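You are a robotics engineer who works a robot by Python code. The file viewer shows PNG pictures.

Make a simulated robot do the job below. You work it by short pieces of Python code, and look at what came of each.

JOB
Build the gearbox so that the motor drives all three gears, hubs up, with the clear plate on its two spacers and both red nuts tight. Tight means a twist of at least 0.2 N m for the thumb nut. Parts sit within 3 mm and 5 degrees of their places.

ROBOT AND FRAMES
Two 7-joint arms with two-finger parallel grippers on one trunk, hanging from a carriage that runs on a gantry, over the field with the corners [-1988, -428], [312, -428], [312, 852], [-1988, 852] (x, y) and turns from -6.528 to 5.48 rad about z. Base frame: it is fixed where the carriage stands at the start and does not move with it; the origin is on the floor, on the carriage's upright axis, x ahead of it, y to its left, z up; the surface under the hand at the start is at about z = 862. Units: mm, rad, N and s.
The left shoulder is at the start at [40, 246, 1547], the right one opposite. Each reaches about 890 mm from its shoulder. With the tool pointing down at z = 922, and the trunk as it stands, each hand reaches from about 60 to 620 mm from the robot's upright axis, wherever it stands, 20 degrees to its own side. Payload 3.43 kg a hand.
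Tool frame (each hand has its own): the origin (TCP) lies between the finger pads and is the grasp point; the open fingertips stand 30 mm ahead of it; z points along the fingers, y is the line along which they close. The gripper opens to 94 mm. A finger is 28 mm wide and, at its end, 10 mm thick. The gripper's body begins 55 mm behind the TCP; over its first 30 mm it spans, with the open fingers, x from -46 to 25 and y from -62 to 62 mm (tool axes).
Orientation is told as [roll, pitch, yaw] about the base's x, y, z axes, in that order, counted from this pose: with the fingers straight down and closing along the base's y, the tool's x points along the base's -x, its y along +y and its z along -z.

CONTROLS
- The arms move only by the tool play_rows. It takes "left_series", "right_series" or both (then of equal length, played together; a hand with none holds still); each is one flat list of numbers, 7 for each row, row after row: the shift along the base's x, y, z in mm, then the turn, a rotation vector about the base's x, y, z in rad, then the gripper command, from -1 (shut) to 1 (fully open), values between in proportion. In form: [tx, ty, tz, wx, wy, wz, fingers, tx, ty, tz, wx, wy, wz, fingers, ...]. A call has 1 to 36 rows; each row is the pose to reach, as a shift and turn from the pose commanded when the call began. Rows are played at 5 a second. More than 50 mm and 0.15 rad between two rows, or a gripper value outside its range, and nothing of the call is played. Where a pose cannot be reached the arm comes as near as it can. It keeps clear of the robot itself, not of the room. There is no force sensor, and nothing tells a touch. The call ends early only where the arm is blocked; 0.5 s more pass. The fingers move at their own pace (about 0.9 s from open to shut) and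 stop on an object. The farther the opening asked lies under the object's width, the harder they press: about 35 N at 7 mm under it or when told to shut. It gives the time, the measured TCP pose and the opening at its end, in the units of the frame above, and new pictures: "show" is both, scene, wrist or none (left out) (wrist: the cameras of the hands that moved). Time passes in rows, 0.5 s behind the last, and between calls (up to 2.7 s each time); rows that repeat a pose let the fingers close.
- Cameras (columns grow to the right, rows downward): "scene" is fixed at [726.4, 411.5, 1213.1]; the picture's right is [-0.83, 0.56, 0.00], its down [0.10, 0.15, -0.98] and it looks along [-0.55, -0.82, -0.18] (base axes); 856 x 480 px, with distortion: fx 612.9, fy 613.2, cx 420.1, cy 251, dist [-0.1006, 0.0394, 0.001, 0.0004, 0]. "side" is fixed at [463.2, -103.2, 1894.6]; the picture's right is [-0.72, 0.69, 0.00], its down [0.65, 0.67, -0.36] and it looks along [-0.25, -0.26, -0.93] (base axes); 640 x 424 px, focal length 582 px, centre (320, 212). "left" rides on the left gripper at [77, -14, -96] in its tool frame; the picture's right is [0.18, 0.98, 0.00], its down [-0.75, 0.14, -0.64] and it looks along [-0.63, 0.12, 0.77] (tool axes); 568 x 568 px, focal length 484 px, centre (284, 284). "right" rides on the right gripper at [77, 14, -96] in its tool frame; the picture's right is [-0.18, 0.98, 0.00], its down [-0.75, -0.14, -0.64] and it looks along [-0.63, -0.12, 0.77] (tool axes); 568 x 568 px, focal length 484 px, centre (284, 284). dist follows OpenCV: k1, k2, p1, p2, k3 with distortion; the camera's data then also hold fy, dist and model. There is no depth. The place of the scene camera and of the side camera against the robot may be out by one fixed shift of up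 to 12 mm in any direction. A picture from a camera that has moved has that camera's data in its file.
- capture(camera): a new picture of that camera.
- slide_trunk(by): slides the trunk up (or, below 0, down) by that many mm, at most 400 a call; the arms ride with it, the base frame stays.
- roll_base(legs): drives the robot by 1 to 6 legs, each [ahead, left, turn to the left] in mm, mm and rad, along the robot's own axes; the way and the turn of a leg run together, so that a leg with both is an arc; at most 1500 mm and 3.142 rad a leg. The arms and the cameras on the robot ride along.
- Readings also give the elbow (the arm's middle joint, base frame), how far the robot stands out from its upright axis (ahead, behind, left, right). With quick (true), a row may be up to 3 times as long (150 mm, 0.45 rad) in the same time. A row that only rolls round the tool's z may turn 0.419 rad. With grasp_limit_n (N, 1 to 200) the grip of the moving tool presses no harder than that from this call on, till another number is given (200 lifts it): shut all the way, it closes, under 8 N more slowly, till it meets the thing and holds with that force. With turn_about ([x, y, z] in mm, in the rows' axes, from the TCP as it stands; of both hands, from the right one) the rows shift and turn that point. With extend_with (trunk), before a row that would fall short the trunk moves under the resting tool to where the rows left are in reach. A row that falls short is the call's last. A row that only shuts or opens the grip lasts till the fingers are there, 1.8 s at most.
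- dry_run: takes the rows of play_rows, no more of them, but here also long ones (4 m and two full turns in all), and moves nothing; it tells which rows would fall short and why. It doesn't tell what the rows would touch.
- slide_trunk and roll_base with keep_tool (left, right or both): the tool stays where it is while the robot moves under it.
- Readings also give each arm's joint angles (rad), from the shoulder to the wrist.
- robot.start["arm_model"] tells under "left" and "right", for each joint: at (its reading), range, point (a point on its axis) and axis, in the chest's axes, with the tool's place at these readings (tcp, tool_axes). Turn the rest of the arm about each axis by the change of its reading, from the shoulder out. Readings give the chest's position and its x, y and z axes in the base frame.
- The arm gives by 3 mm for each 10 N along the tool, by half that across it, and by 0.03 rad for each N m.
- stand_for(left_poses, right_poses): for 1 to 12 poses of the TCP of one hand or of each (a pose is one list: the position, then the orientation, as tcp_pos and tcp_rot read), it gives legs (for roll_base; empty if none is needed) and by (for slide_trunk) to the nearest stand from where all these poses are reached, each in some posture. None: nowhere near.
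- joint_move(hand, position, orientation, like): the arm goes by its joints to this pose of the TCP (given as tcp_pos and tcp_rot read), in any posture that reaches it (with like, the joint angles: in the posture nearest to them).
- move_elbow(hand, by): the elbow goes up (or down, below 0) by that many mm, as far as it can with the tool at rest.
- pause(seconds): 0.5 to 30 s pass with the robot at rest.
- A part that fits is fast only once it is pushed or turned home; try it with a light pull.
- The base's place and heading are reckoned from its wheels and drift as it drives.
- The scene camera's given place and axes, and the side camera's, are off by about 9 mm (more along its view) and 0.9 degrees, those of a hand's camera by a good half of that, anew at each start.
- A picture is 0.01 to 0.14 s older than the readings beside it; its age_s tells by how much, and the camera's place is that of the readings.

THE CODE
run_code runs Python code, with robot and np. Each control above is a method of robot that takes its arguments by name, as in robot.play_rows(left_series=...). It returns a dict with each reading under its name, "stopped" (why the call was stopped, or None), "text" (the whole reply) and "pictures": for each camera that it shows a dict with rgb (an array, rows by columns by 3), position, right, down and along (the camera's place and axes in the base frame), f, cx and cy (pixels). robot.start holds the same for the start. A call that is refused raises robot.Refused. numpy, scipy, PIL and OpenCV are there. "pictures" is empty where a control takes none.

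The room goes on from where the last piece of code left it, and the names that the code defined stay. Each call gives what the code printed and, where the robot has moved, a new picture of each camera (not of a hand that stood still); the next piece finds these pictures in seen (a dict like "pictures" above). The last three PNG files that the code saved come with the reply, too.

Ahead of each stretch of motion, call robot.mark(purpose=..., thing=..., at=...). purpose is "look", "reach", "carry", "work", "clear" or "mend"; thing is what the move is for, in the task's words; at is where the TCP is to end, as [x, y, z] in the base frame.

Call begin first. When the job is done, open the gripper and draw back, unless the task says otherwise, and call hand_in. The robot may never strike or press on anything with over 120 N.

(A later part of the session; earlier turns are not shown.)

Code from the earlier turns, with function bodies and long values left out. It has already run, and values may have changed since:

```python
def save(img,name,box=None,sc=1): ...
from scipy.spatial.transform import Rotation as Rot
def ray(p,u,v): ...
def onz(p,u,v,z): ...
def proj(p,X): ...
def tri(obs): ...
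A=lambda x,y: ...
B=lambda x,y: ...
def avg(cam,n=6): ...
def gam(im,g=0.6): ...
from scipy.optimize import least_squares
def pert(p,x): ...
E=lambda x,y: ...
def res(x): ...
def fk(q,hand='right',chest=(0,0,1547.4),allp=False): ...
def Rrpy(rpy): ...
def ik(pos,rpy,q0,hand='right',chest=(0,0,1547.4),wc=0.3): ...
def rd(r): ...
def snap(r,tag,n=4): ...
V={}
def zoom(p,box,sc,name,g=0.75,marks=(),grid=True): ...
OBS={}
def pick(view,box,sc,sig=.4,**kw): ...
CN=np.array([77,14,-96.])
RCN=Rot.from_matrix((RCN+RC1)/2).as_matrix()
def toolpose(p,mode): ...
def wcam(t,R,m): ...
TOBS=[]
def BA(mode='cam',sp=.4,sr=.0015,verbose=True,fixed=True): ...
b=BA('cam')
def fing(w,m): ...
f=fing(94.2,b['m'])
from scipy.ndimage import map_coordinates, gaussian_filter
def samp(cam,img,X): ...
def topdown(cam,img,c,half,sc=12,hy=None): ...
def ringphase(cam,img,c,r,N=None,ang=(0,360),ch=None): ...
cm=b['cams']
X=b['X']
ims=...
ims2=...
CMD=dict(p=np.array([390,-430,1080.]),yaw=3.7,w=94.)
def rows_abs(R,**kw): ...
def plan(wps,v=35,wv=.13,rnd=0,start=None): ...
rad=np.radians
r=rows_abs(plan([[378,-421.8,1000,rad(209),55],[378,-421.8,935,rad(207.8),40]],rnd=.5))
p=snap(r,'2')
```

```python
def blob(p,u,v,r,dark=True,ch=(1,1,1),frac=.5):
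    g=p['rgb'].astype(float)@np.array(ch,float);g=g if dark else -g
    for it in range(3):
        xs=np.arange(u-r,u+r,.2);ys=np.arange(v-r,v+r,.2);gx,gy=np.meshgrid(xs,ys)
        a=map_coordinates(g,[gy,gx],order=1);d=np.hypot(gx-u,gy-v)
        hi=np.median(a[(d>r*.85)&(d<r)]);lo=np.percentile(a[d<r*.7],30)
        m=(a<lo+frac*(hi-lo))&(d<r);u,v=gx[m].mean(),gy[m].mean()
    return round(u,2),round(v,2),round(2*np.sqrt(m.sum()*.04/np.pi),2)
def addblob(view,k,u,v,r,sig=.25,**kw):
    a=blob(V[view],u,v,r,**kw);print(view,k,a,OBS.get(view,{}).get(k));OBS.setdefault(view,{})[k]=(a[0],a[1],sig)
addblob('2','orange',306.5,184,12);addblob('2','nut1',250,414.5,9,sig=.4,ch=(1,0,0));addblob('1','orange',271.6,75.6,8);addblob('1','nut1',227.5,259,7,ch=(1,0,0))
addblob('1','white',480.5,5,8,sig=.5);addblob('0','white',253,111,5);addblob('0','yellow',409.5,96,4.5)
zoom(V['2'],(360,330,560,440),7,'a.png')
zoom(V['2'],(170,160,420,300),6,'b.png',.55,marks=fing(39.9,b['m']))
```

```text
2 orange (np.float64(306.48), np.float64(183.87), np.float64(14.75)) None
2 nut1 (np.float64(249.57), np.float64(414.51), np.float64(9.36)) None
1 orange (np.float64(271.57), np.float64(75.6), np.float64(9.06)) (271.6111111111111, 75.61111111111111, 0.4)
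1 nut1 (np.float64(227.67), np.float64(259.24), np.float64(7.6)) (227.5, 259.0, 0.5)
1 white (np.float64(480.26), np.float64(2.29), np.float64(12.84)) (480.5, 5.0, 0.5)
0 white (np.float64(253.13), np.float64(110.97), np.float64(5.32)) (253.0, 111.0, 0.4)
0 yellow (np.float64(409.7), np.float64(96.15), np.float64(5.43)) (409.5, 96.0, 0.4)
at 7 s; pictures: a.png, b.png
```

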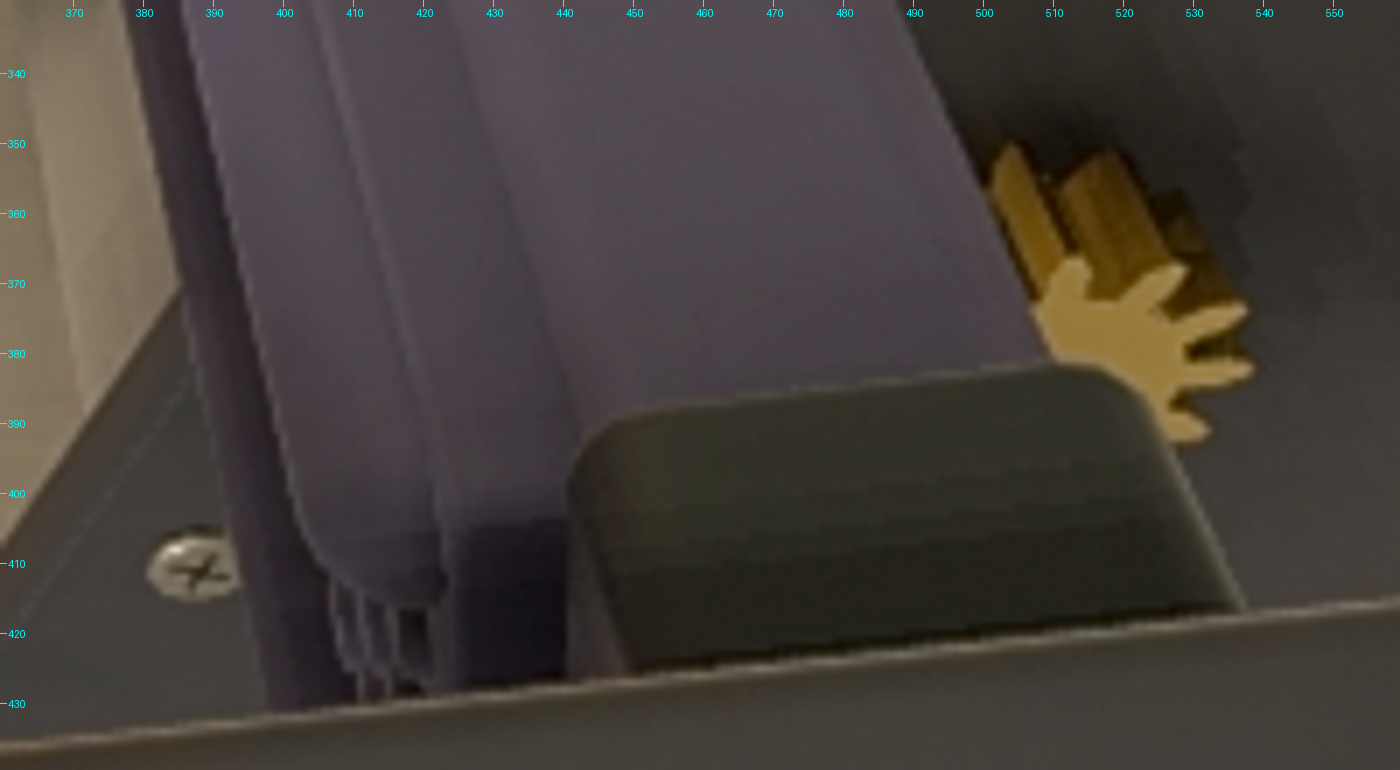

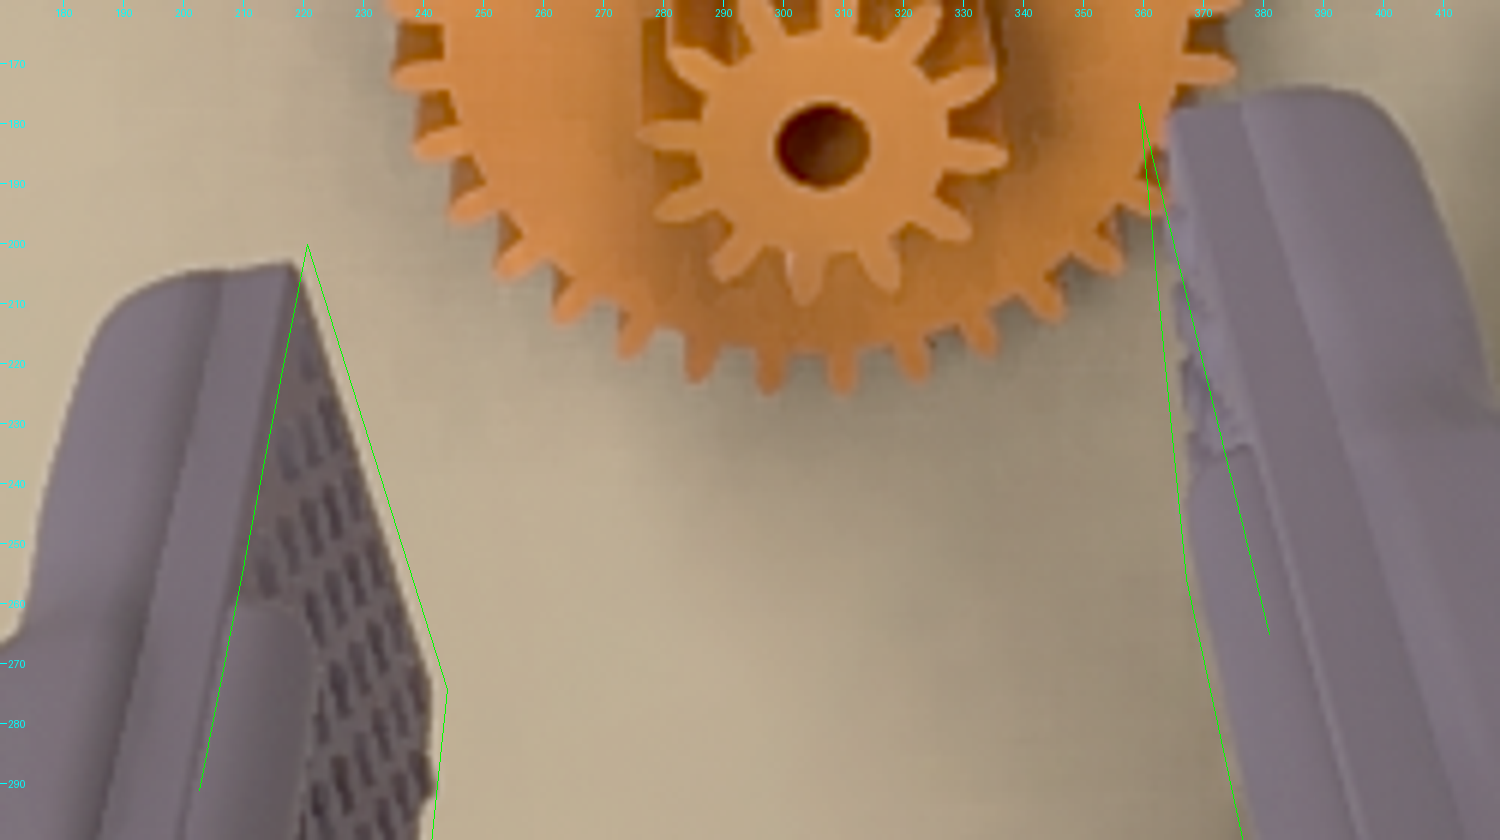

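```python
OBS['1']['white']=(480.5,5.0,.5)
pick('2',(360,330),7,scr1=(197,569))
TOBS[:]=[(np.array([13.8,y,30]),u,v,1.2) for y,u,v in[(-47.1-.85,129.0,218.0),(47.1+.85,464.7,160.8),(-19.95-.85,218.3,203.0),(19.95+.85,364.0,177.7)]]
TOBS+=[(np.array([-13.8,y,30]),u,v,2) for y,u,v in[(-47.1-.85,161.5,287.5),(47.1+.85,460.3,244.5)]]
V['1']['cmd']=np.array([390,-430,1080.]);V['2']['cmd']=np.array([378,-421.8,935.])
BIAS=np.array([-.9,1.0,1.8])
def toolpose(p,mode):
    t1,R1=p['tcp'],Rrpy(p['rpy'])
    R2=Rot.from_matrix(np.array([p[k] for k in('right','down','along')]).T).as_matrix()@RCN.T
    t2=p['position']-R2@CN-BIAS
    if mode=='tcp': return t1,R1
    if mode=='cam': return t2,R2
    return (t1+t2)/2,Rot.from_matrix([R1,R2]).mean().as_matrix()
b=BA('tcp',verbose=False);b=BA('cam',verbose=False);b=BA('avg')
c0=wcam(np.zeros(3),np.eye(3),b['m']);print([proj(c0,a[0])-a[1:3] for a in TOBS])
t,R=b['tp']['2'];print('hub in tool',R.T@(b['X']['orange']-t),'world',b['X']['orange']-t)
```

```text
tcp cost 22.0 mount [ 4.07 -2.88  4.84] [ 0.02 -0.37  0.15] 0.0006 +- [0.47 0.4  0.6 ] [0.1  0.12 0.19]
cam cost 22.3 mount [ 3.87 -2.77  4.84] [ 0.07 -0.31  0.18] 0.0006 +- [0.47 0.41 0.6 ] [0.1  0.13 0.19]
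avg cost 21.2 mount [ 3.98 -2.83  4.84] [ 0.04 -0.34  0.17] 0.0006 +- [0.47 0.4  0.6 ] [0.1  0.13 0.19]
1 rms 0.10 {}
0 rms 0.11 {}
sc rms 0.47 {}
sd rms 0.40 {}
2 rms 0.08 {}
1 [ 0.36 -0.37 -0.21] [-0.61 -0.62  0.21]
0 [-0.03 -0.13 -0.01] [-0.31 -0.12 -0.26]
2 [-0.33  0.56  0.25] [ 0.31  0.83 -0.01]
c1 [ 372.97 -474.33  909.29] [0.48 0.44 0.94]
c2 [ 185.23 -473.65  909.29] [1.08 0.85 0.94]
c3 [ 185.3  -560.35  909.28] [1.13 1.02 0.95]
c4 [ 372.84 -561.47  909.28] [0.68 0.66 0.95]
col1 [ 313.81 -523.55  911.35] [0.84 0.74 1.4 ]
col2 [ 281.06 -508.14  919.35] [0.95 0.73 1.34]
col3 [ 244.36 -521.44  927.28] [1.12 0.85 1.28]
matA [ 519.53 -820.63  862.18] [2.79 4.38 1.84]
matB [  18.94 -815.75  862.05] [3.82 4.7  1.88]
matC [ 520.77 -229.63  860.99] [1.85 2.68 1.75]
matD [  21.56 -232.36  861.96] [3.21 2.92 1.77]
motor [ 343.19 -510.3   917.74] [0.91 0.87 1.71]
nut1 [ 240.13 -439.16  876.06] [0.97 0.63 1.15]
nut2 [ 139.84 -357.44  877.65] [1.8  1.82 1.97]
orange [ 379.55 -423.4   880.25] [0.49 0.38 1.18]
pbA [ 351.63 -536.01  909.29] [0.55 0.53 0.94]
pbB [ 204.22 -505.11  909.29] [0.97 0.82 0.94]
postA [ 351.61 -535.99  968.71] [0.55 0.53 0.79]
postB [ 204.21 -505.09  968.69] [0.97 0.82 0.79]
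scr1 [ 306.83 -481.66  909.72] [0.71 0.57 0.93]
scr2 [ 193.95 -481.21  909.72] [1.08 0.84 0.94]
scr3 [ 193.97 -553.19  909.72] [1.13 0.99 0.94]
scr4 [ 306.67 -553.61  909.72] [0.78 0.74 0.94]
sh1 [ 313.81 -523.54  955.15] [0.83 0.74 1.07]
sh2 [ 281.06 -508.14  955.15] [0.95 0.73 1.07]
sh3 [ 244.36 -521.45  955.15] [1.11 0.85 1.07]
sp [ 199.27 -370.21  901.34] [1.56 1.69 1.82]
white [ 453.07 -513.7   880.6 ] [0.5  0.62 1.4 ]
yellow [ 466.65 -369.13  880.89] [0.66 0.59 1.46]
[array([ 0.21, -0.24]), array([0.07, 0.26]), array([ 0.21, -0.33]), array([-0.14,  0.41]), array([0.36, 0.27]), array([ 0.01, -1.24])]
hub in tool [ 1.46  3.63 54.92] world [  2.96  -2.63 -54.91]
at 7 s; pictures: none, as the robot has not moved
```

```python
g=CMD['p']+[2.96,-2.63,-36.4];y=CMD['yaw']
robot.mark(purpose='reach',thing='orange gear',at=g.tolist())
r=rows_abs([[g[0],g[1],g[2]+24,y,36],[g[0],g[1],g[2]+8,y,32],[*g,y,30],[*g,y,30],[*g,y,0]])
p=snap(r,'3');save(gam(p['rgb'],.8),'a.png',(140,100,480,440),3)
```

```text
t 8.2 cmd [ 380.96 -424.43  898.6 ] 207.8 err [ 1.94 -0.47  1.4 ] [0.002, -0.001, 0.0] w 18.8 stopped None q [0.747, 0.906, -1.585, 1.203, -0.756, -0.215, -1.847]
3 tcp [ 382.9 -424.9  900. ] [0.002, -0.001, -2.656] w 18.8 cam in tool [ 75.92  11.7  -96.05] q [0.747, 0.906, -1.585, 1.203, -0.756, -0.215, -1.847]
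at 8 s; pictures: scene, right, side, a.png
```

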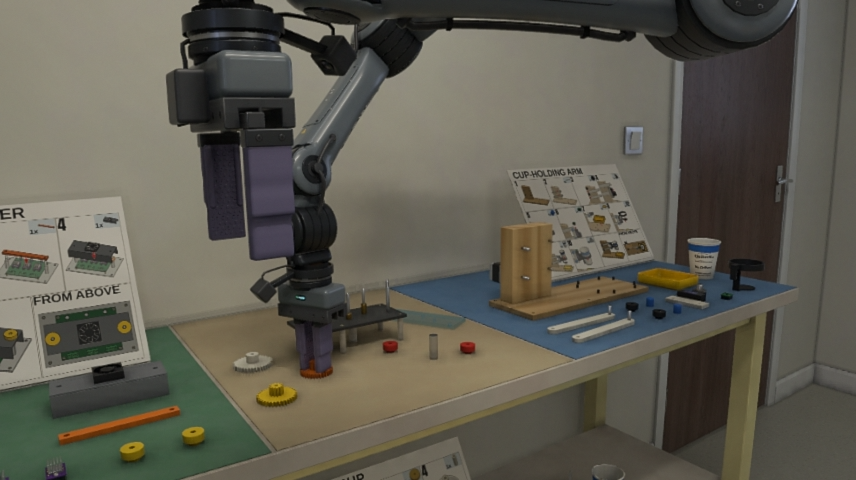

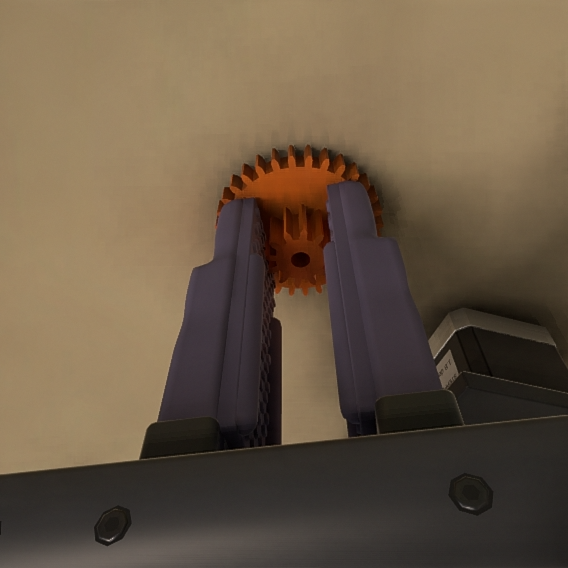

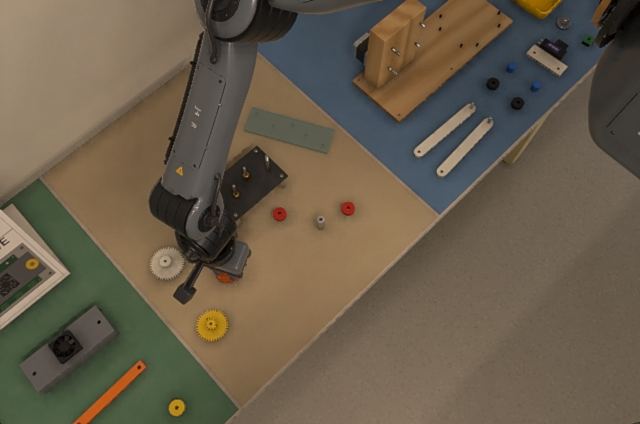

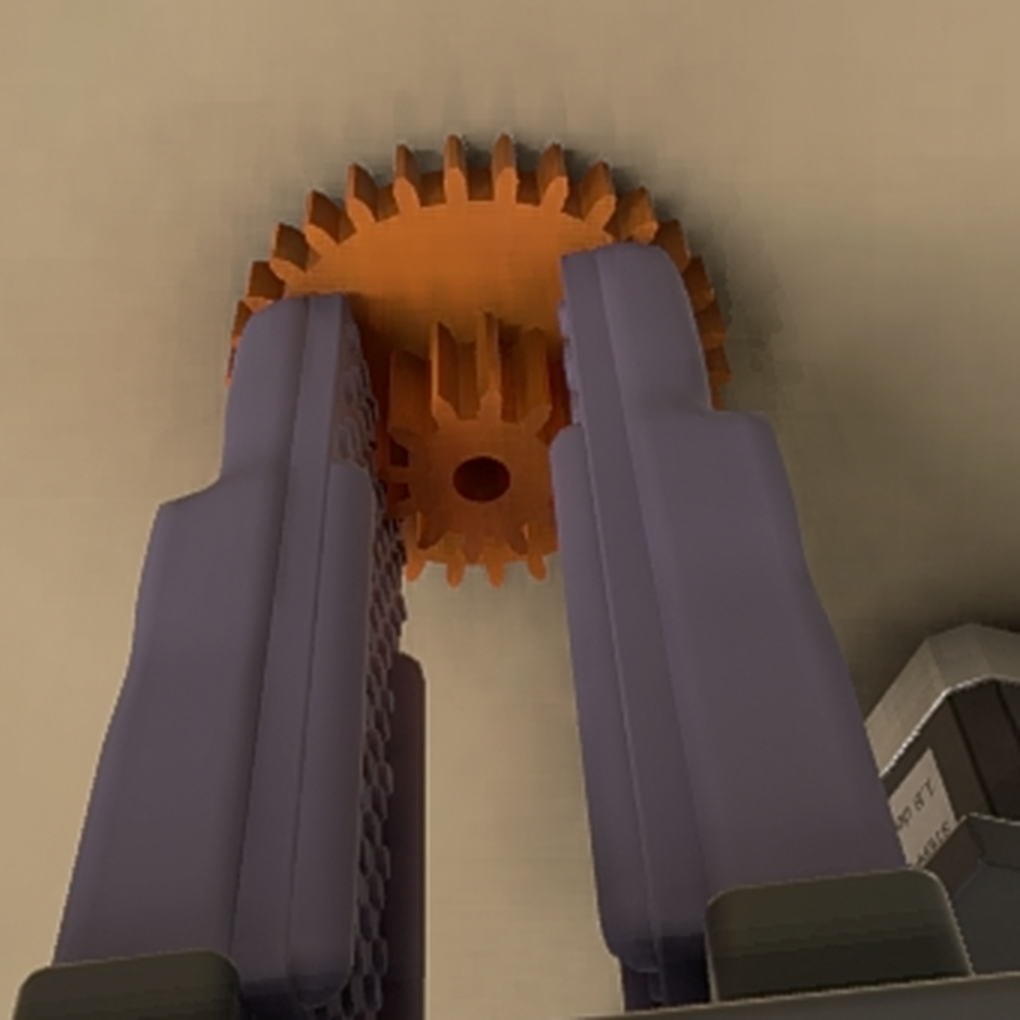

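```python
V['3']['cmd']=CMD['p'].copy()
_snap=snap
def snap(r,tag,n=4):
    p=_snap(r,tag,n);p['cmd']=CMD['p'].copy();p['cyaw']=CMD['yaw']
    print('   err tcp',toolpose(p,'tcp')[0]-p['cmd'],'cam',toolpose(p,'cam')[0]-p['cmd']);return p
robot.mark(purpose='carry',thing='orange gear',at=[313.8,-523.5,949.5])
c=CMD['p']
r=rows_abs(plan([[c[0],c[1],975,rad(205),0],[335,-492,1060,rad(186),0],[313.8,-523.5,1060,rad(180.6),0]],rnd=.8))
p=snap(r,'4');save(gam(p['rgb'],.8),'a.png',None,2)
```

```text
t 10.4 cmd [ 313.8 -523.5 1060. ] 180.6 err [-0.1  2.  -0.7] [-0.003, -0.004, 0.002] w 18.8 stopped None q [0.782, 1.452, -1.438, 1.716, -0.935, -0.169, -1.382]
4 tcp [ 313.7 -521.5 1059.3] [-0.003, -0.004, -3.129] w 18.8 cam in tool [ 74.95  12.96 -97.64] q [0.782, 1.452, -1.438, 1.716, -0.935, -0.169, -1.382]
   err tcp [-0.1  2.  -0.7] cam [-1.22  1.77 -0.91]
at 10 s; pictures: scene, right, side, a.png
```

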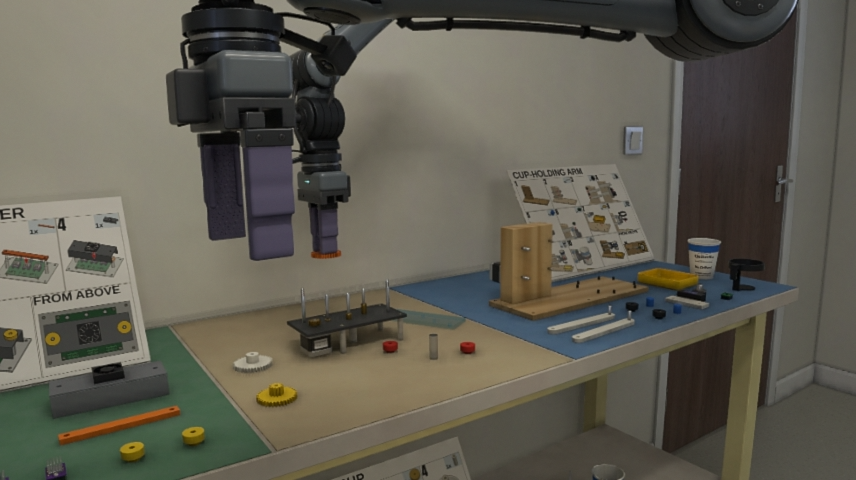

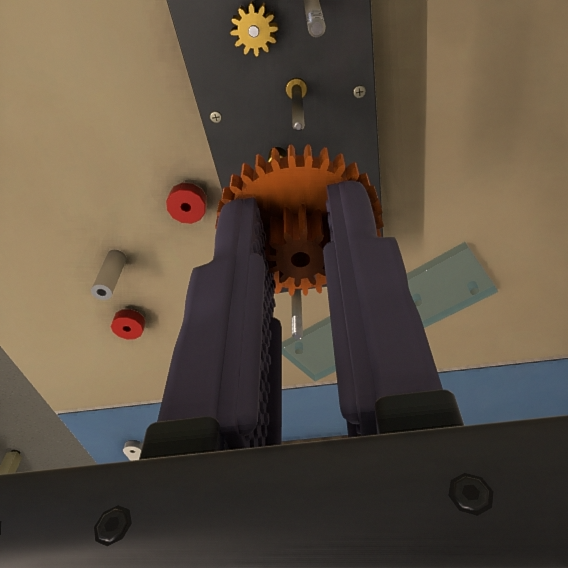

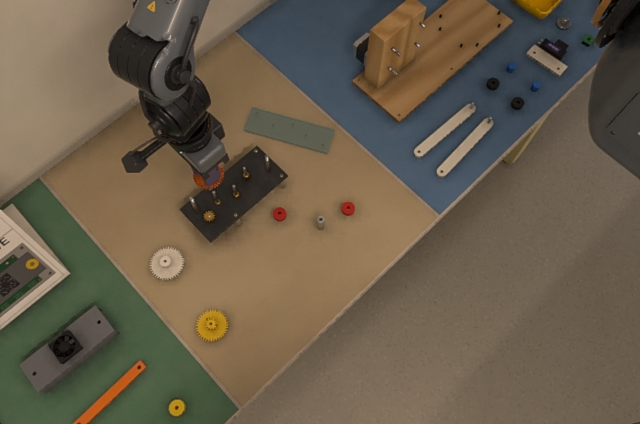

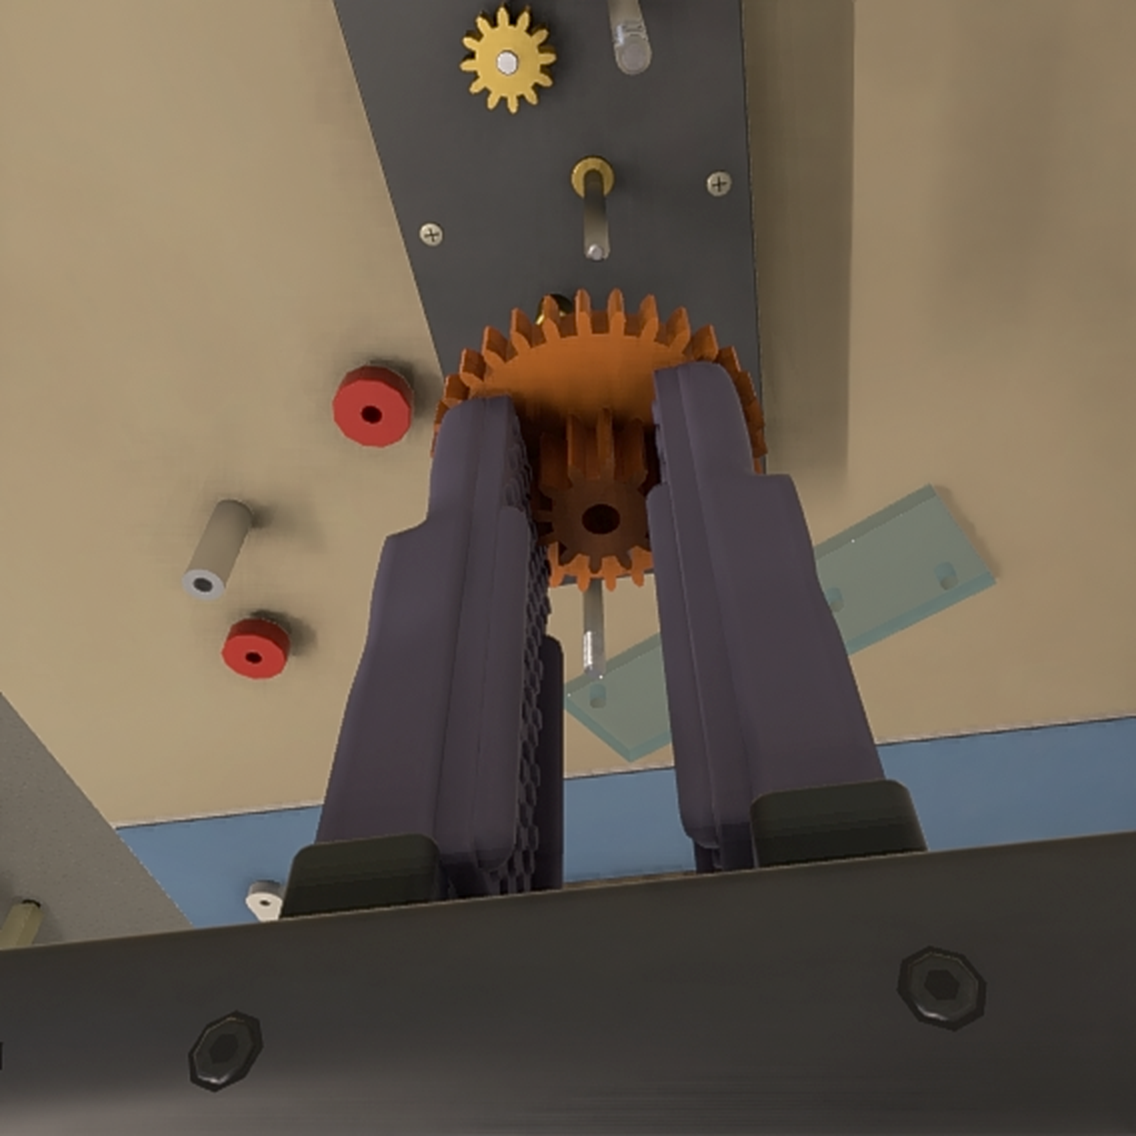

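```python
zoom(V['4'],(200,0,380,140),8,'a.png')
zoom(V['4'],(210,135,390,305),8,'b.png',.6)
zoom(V['4'],(80,170,320,390),6,'c.png')
```

```text
at 10 s; pictures: a.png, b.png, c.png
```

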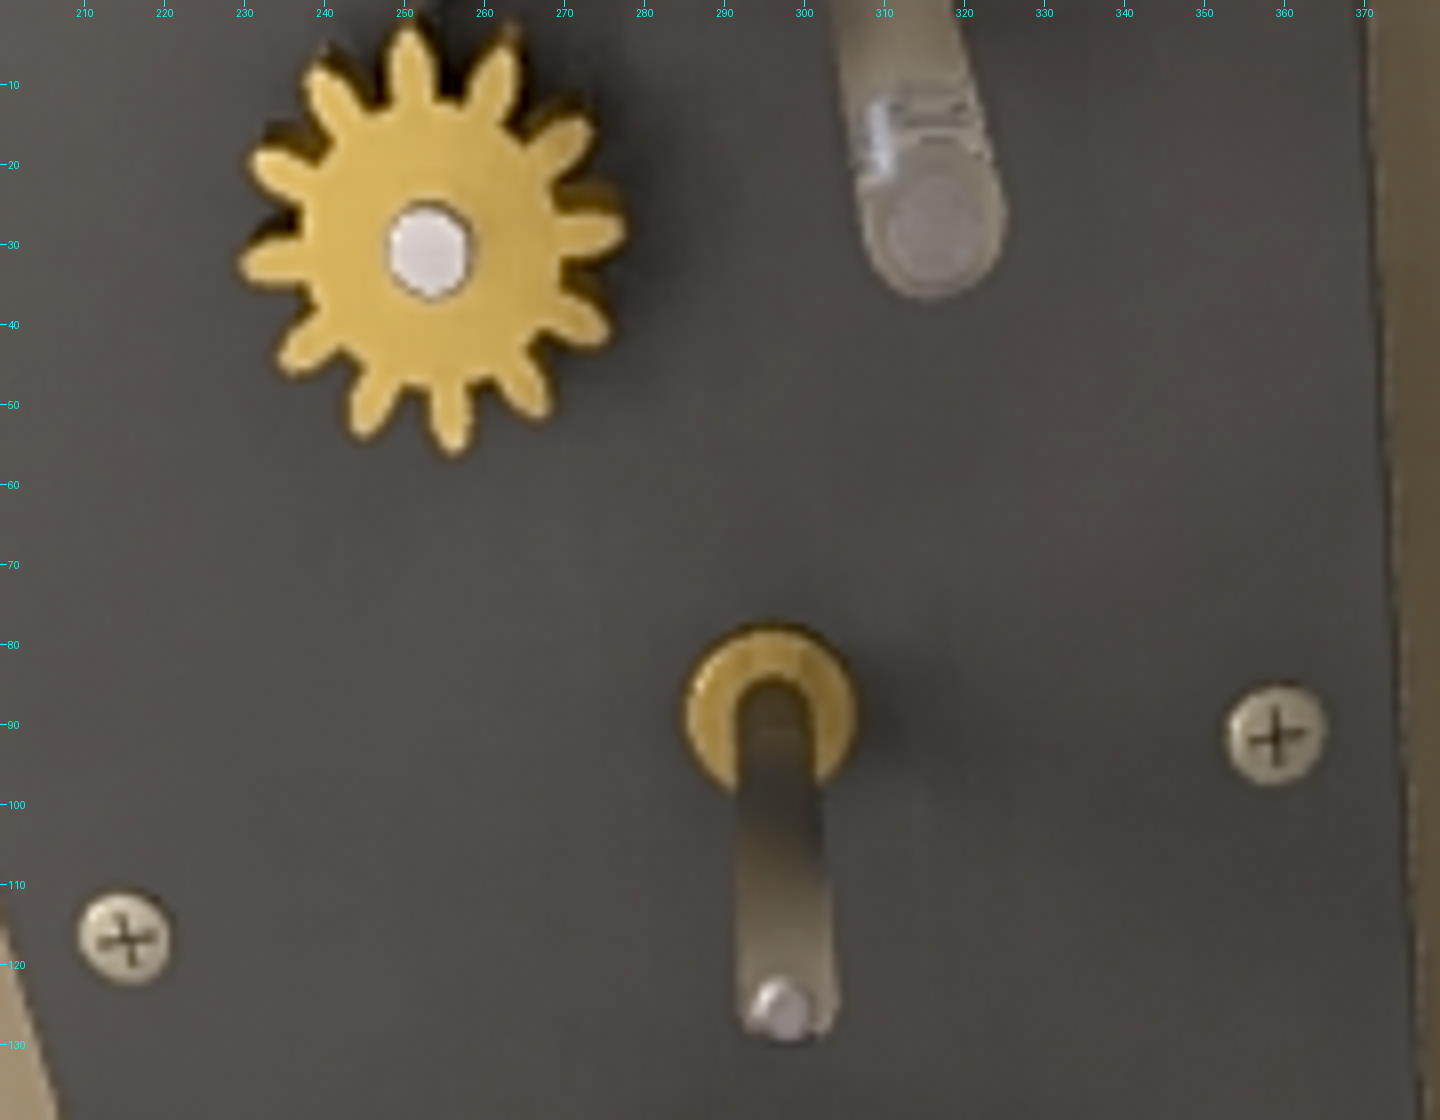

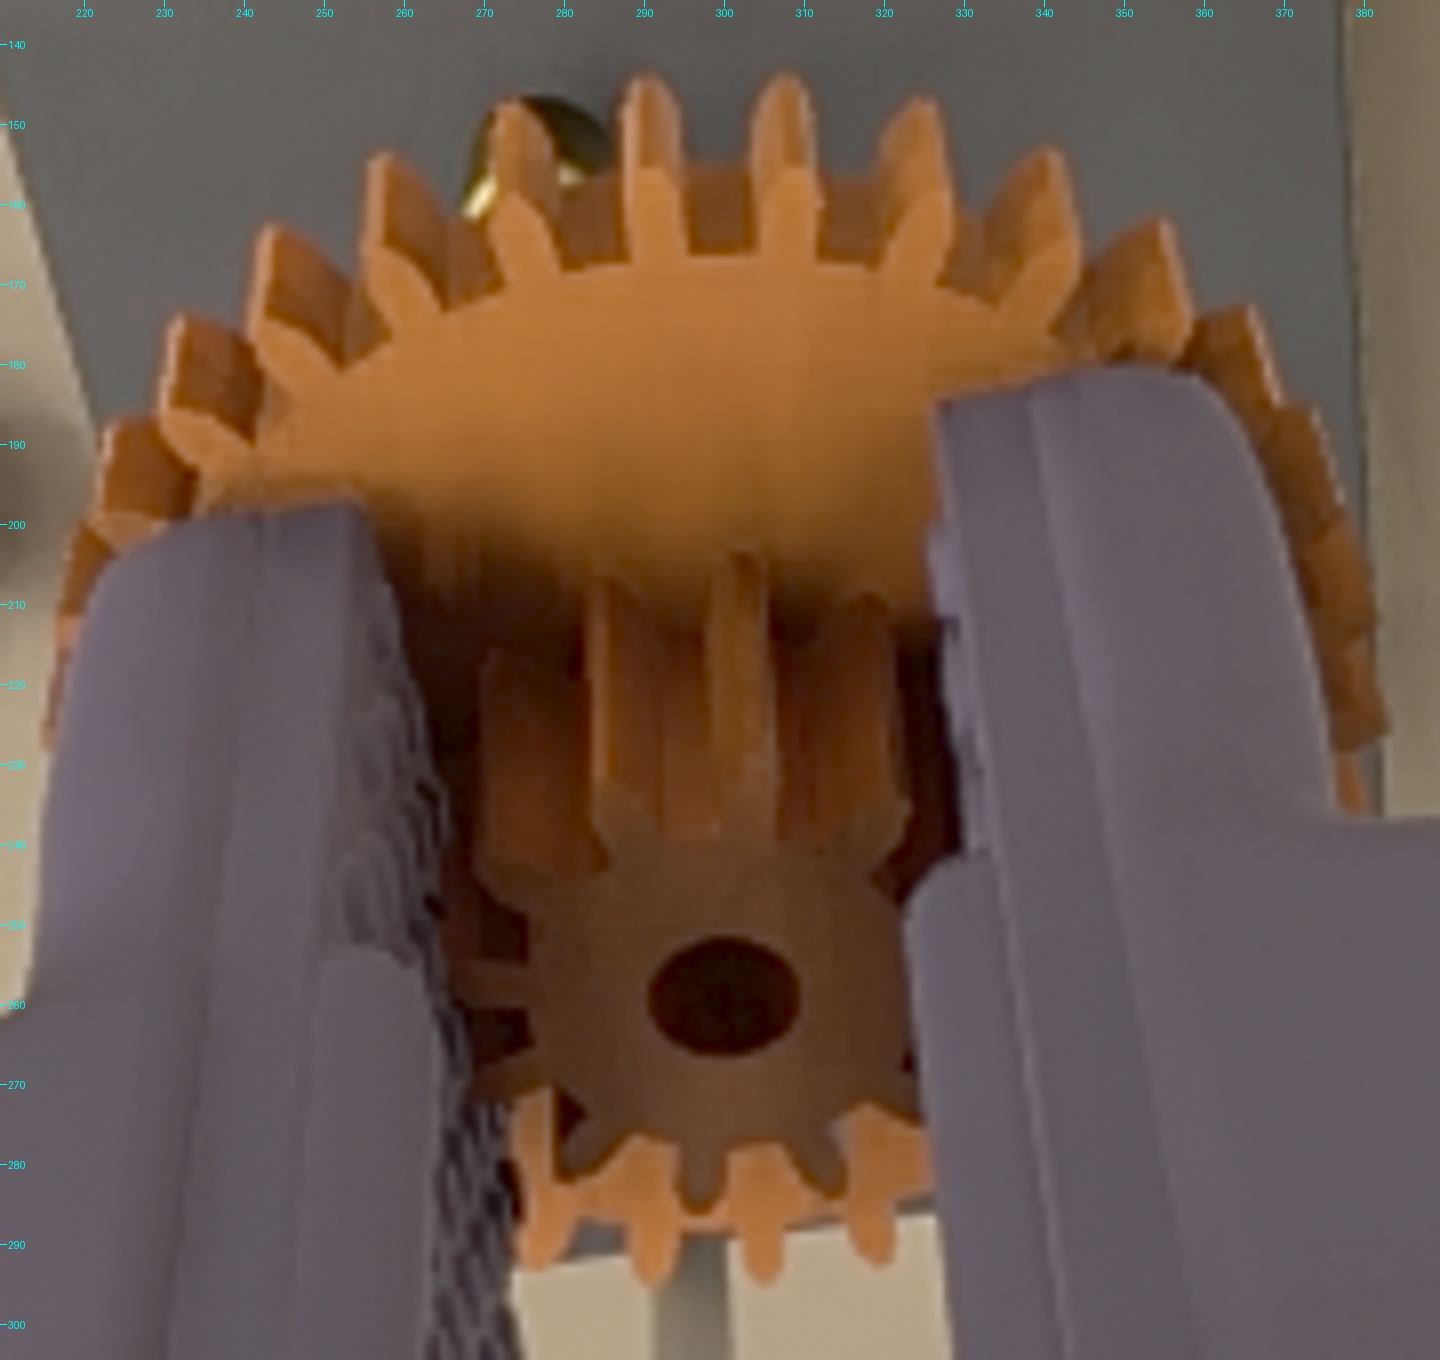

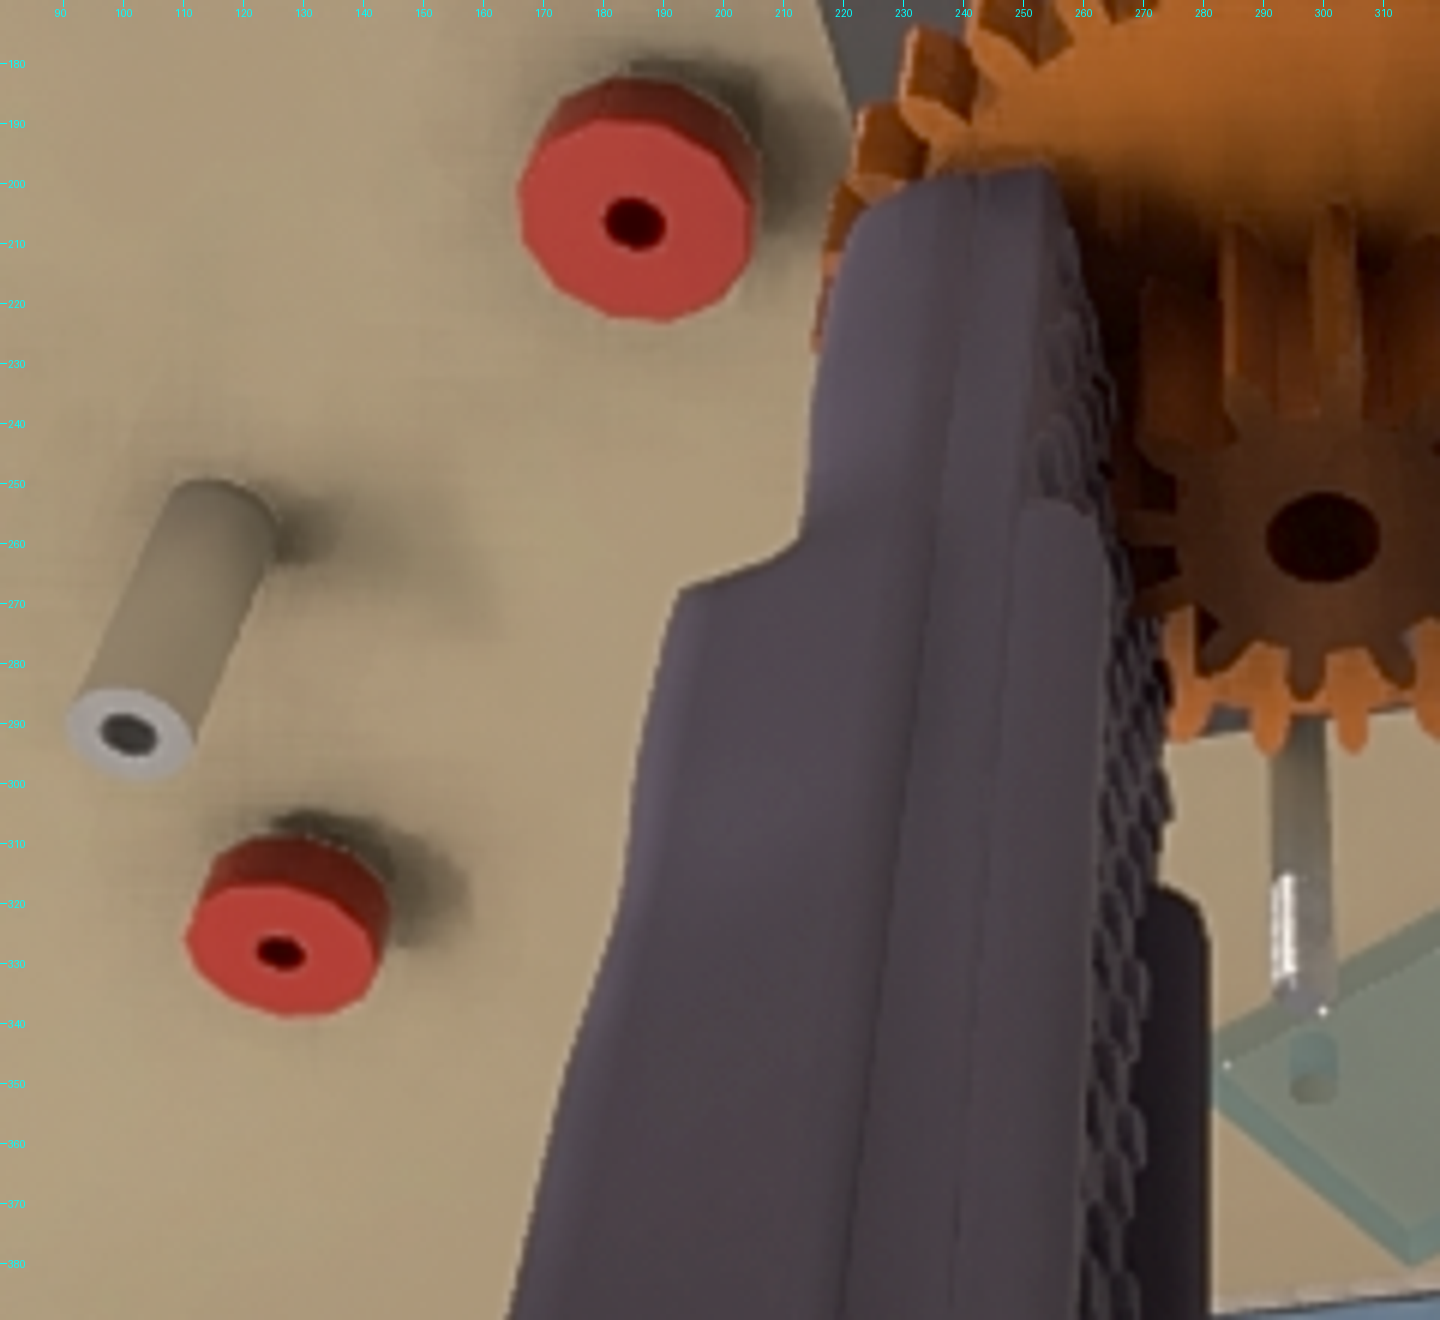

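```python
pick('4',(200,0),8,sig=.25,motor=(430,249),col1=(771,714),sh1=(788,1012),scr1=(126,939),scr4=(1276,736),postA=(935,229))
pick('4',(80,170),6,sig=.3,nut1=(634,223),sp=(129,734),nut2=(281,953))
pick('4',(80,170),6,sig=.7,postB=(1305,1004))
pick('4',(0,0),2,sig=1.,matD=(117,828))
b=BA('avg',sp=.5,sr=.002)
def zp(box,sc,x,y): return (box[0]+x/sc-.5,box[1]+y/sc-.5)
def fitgear(cam,N,bot,top,hole,rfix=True,H=20,th=6,x0=(0,0,38)):
    Rg=.75*(N+2)
    def pts_(x):
        Rm=Rot.from_rotvec([x[3],x[4],0]).as_matrix()
        f=lambda i,h:x[:3]+Rm@np.array([x[6]*np.cos(x[5]+i*2*np.pi/N),x[6]*np.sin(x[5]+i*2*np.pi/N),-h])
        return np.array([f(i,0) for i in bot]+[f(i,x[7]) for i in top]+[x[:3]+Rm@[0,0,-x[8]]])
    ob=np.array(list(bot.values())+list(top.values())+[hole])
    def res(x):
        e=(proj(cam,pts_(x))-ob)/.3;e[-1]*=2
        return np.r_[e.ravel(),(x[6]-Rg)/.01,(x[7]-th)/.2,(x[8]-H)/.2,x[3:5]/.01]
    o=least_squares(res,[*x0,0,0,.1,Rg,th,H]);x=o.x
    print('bottom centre',x[:3],'tilt',np.degrees(x[3:5]),'phase',round(np.degrees(x[5]),2),'r,th,H',x[6:],'rms',round(np.sqrt((o.fun**2).mean())*.3,2))
    return x
Z=lambda x,y:zp((210,135),8,x,y)
bot={-5:Z(179,316),-4:Z(269,226),-3:Z(382,152),-2:Z(509,99),-1:Z(646,73),0:Z(787,73),1:Z(922,97),2:Z(1049,148),3:Z(1163,220),4:Z(1249,307)}
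top={-5:Z(165,414),-4:Z(258,322),-3:Z(375,249),-2:Z(510,195),-1:Z(654,168),0:Z(797,168),1:Z(940,193),2:Z(1073,243),17:Z(540,1270),16:Z(653,1286),15:Z(767,1285),14:Z(878,1268)}
c0=wcam(np.zeros(3),np.eye(3),b['m'])
G=fitgear(c0,32,bot,top,Z(724,996))
t,R=b['tp']['4'];print('gear bottom',t+R@G[:3],'shaft',b['X']['sh1'])
X=b['X'];print(ringphase(b['cams']['4'],V['4']['rgb'],[*X['motor'][:2],X['motor'][2]-.5],9),np.linalg.norm((X['motor']-X['sh1'])[:2]))
```

```text
avg cost 24.6 mount [ 4.16 -2.92  5.22] [ 0.02 -0.49  0.12] -0.0001 +- [0.45 0.39 0.57] [0.1  0.12 0.17]
1 rms 0.14 {}
0 rms 0.11 {}
sc rms 0.48 {}
sd rms 0.38 {}
2 rms 0.06 {}
4 rms 0.20 {}
1 [ 0.82 -0.14 -0.07] [-0.11 -0.8   0.72]
0 [ 0.03 -0.13 -0.08] [-0.21  0.07  0.08]
2 [-0.33  0.52  0.4 ] [0.2  1.21 0.11]
4 [-0.39 -0.21 -0.26] [-0.41  0.9  -0.85]
c1 [ 373.51 -474.11  910.15] [0.45 0.4  0.84]
c2 [ 185.85 -473.77  910.15] [0.94 0.71 0.85]
c3 [ 185.92 -560.44  910.14] [1.01 0.83 0.85]
c4 [ 373.5  -561.03  910.13] [0.61 0.58 0.85]
col1 [ 314.19 -523.59  911.57] [0.52 0.42 0.93]
col2 [ 281.56 -508.13  919.97] [0.69 0.53 1.03]
col3 [ 244.81 -521.52  927.86] [0.81 0.61 0.99]
matA [ 520.04 -820.9   862.49] [2.73 4.38 1.85]
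matB [  19.49 -816.51  862.15] [3.75 4.63 1.88]
matC [ 520.92 -230.03  861.38] [1.84 2.64 1.69]
matD [  21.44 -233.05  862.33] [2.06 1.82 1.39]
motor [ 344.36 -509.63  919.51] [0.47 0.39 0.88]
nut1 [ 240.78 -439.27  877.03] [0.72 0.53 0.94]
nut2 [ 140.3  -358.23  877.44] [1.18 1.   1.15]
orange [ 380.05 -423.29  881.52] [0.48 0.38 1.06]
pbA [ 352.29 -535.65  910.16] [0.47 0.41 0.84]
pbB [ 204.62 -505.28  910.14] [0.82 0.63 0.85]
postA [ 352.28 -535.62  969.41] [0.46 0.4  0.71]
postB [ 204.61 -505.26  969.39] [0.82 0.62 0.71]
scr1 [ 307.31 -481.53  910.47] [0.49 0.4  0.77]
scr2 [ 194.48 -481.34  910.47] [0.88 0.69 0.78]
scr3 [ 194.51 -553.32  910.47] [0.95 0.79 0.78]
scr4 [ 307.24 -553.46  910.47] [0.57 0.48 0.78]
sh1 [ 314.17 -523.59  955.66] [0.52 0.41 0.75]
sh2 [ 281.56 -508.14  955.66] [0.69 0.52 0.76]
sh3 [ 244.81 -521.53  955.66] [0.81 0.61 0.76]
sp [ 199.92 -370.44  901.77] [0.96 0.86 1.07]
white [ 453.43 -513.19  881.94] [0.49 0.58 1.25]
yellow [ 467.03 -368.95  881.92] [0.7  0.62 1.36]
bottom centre [-2.05 -0.05 39.01] tilt [0.14 0.01] phase 15.9 r,th,H [25.5   7.22 20.24] rms 0.38
gear bottom [ 310.51 -521.73 1019.93] shaft [ 314.17 -523.59  955.66]
(12, np.float64(24.96), np.float64(97.1)) 33.26818623501592
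at 10 s; pictures: none, as the robot has not moved
```

```python
for th,H in[(7,20),(7,21),(7.5,21),(8,21),(8,22)]: G=fitgear(c0,32,bot,top,Z(724,996),th=th,H=H)
# check on the table, view 2
for z in (867.5,868.5,869.5):
    a=np.radians(np.arange(0,360,11.25)+.62);
    P=np.c_[X['orange'][0]+25.5*np.cos(a),X['orange'][1]+25.5*np.sin(a),0*a+z]
zoom(V['2'],(225,75,390,235),8,'a.png',.7,marks=[u for z in(861.5,868.5) for u in proj(b['cams']['2'],np.c_[P[:,:2],0*a+z])])
```

```text
bottom centre [-2.1  -0.06 39.18] tilt [ 0.13 -0.01] phase 15.9 r,th,H [25.5   7.36 20.34] rms 0.27
bottom centre [-2.27 -0.08 39.5 ] tilt [ 0.14 -0.17] phase 15.9 r,th,H [25.5   7.46 20.62] rms 0.28
bottom centre [-2.29 -0.08 39.59] tilt [ 0.14 -0.19] phase 15.9 r,th,H [25.5   7.53 20.67] rms 0.26
bottom centre [-2.32 -0.09 39.68] tilt [ 0.13 -0.2 ] phase 15.9 r,th,H [25.5   7.6  20.72] rms 0.27
bottom centre [-2.49 -0.11 40.01] tilt [ 0.15 -0.38] phase 15.9 r,th,H [25.5  7.7 21. ] rms 0.36
at 10 s; pictures: a.png
```

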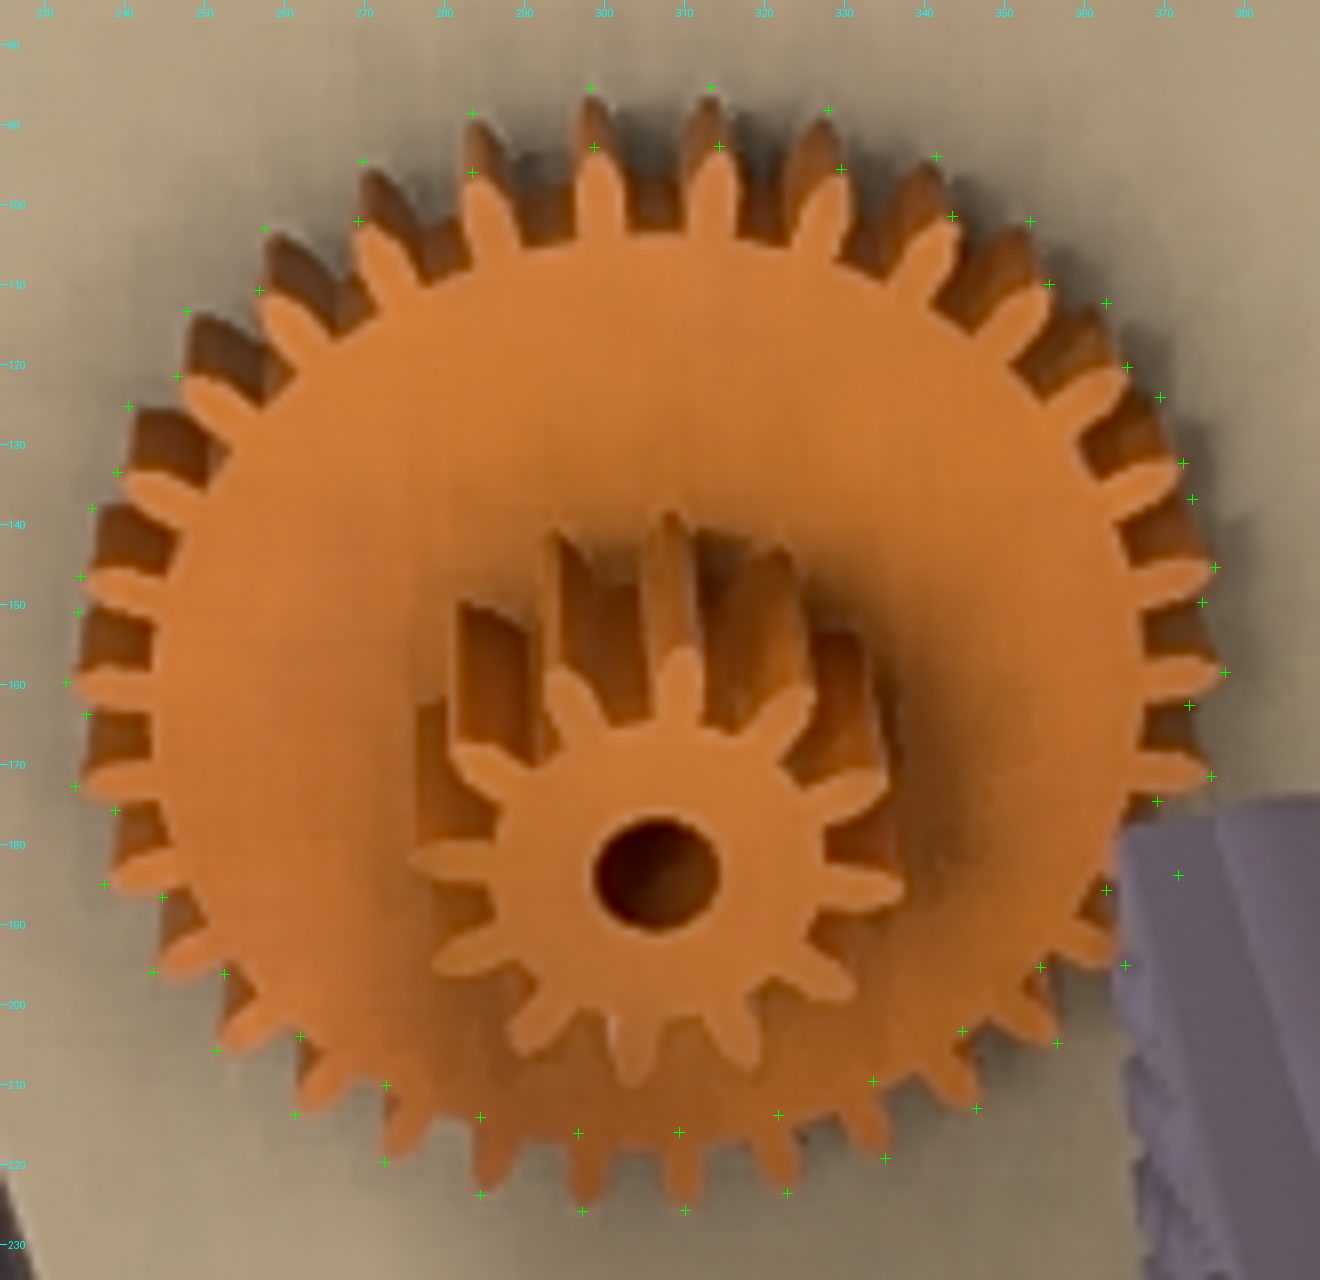

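```python
def fitgear(cam,N,bot,top,hole,H=20,th=7.2,x0=(0,0,38)):
    Rg=.75*N+1.19
    def pts_(x):
        Rm=Rot.from_rotvec([x[3],x[4],0]).as_matrix()
        f=lambda i,h:x[:3]+Rm@np.array([x[6]*np.cos(x[5]+i*2*np.pi/N),x[6]*np.sin(x[5]+i*2*np.pi/N),-h])
        return np.array([f(i,0) for i in bot]+[f(i,x[7]) for i in top]+[x[:3]+Rm@[0,0,-x[8]]])
    ob=np.array(list(bot.values())+list(top.values())+[hole])
    def res(x):
        e=(proj(cam,pts_(x))-ob)/.3;e[-1]*=2
        return np.r_[e.ravel(),(x[6]-Rg)/.01,(x[7]-th)/.3,(x[8]-H)/.2,x[3:5]/.01]
    o=least_squares(res,[*x0,0,0,.1,Rg,th,H]);x=o.x
    print('bottom centre',x[:3],'tilt',np.degrees(x[3:5]),'phase',round(np.degrees(x[5]),2),'r,th,H',x[6:],'rms',round(np.sqrt((o.fun**2).mean())*.3,2))
    return x
G=fitgear(c0,32,bot,top,Z(724,996))
gb=t+R@G[:3];d=X['sh1']+[0,0,3]-gb;print(gb,d)
g=CMD['p']+d
r=rows_abs(plan([[*g,rad(181.2),0]],v=25))
p=snap(r,'5');save(gam(p['rgb'],.8),'a.png',None,2)
```

```text
bottom centre [-1.15  0.07 37.74] tilt [ 0.13 -0.06] phase 15.9 r,th,H [25.19  7.34 20.19] rms 0.25
[ 311.42 -521.84 1021.2 ] [  2.75  -1.76 -62.54]
t 11.7 cmd [ 316.55 -525.26  997.46] 181.2 err [-0.55  0.96 -1.56] [0.001, 0.004, 0.001] w 18.8 stopped None q [0.737, 1.318, -1.529, 1.532, -0.787, -0.162, -1.449]
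5 tcp [ 316.  -524.3  995.9] [0.001, 0.004, -3.12] w 18.8 cam in tool [ 75.11  13.71 -97.59] q [0.737, 1.318, -1.529, 1.532, -0.787, -0.162, -1.449]
   err tcp [-0.55  0.96 -1.56] cam [-1.75 -0.08 -1.64]
at 12 s; pictures: scene, right, side, a.png
```

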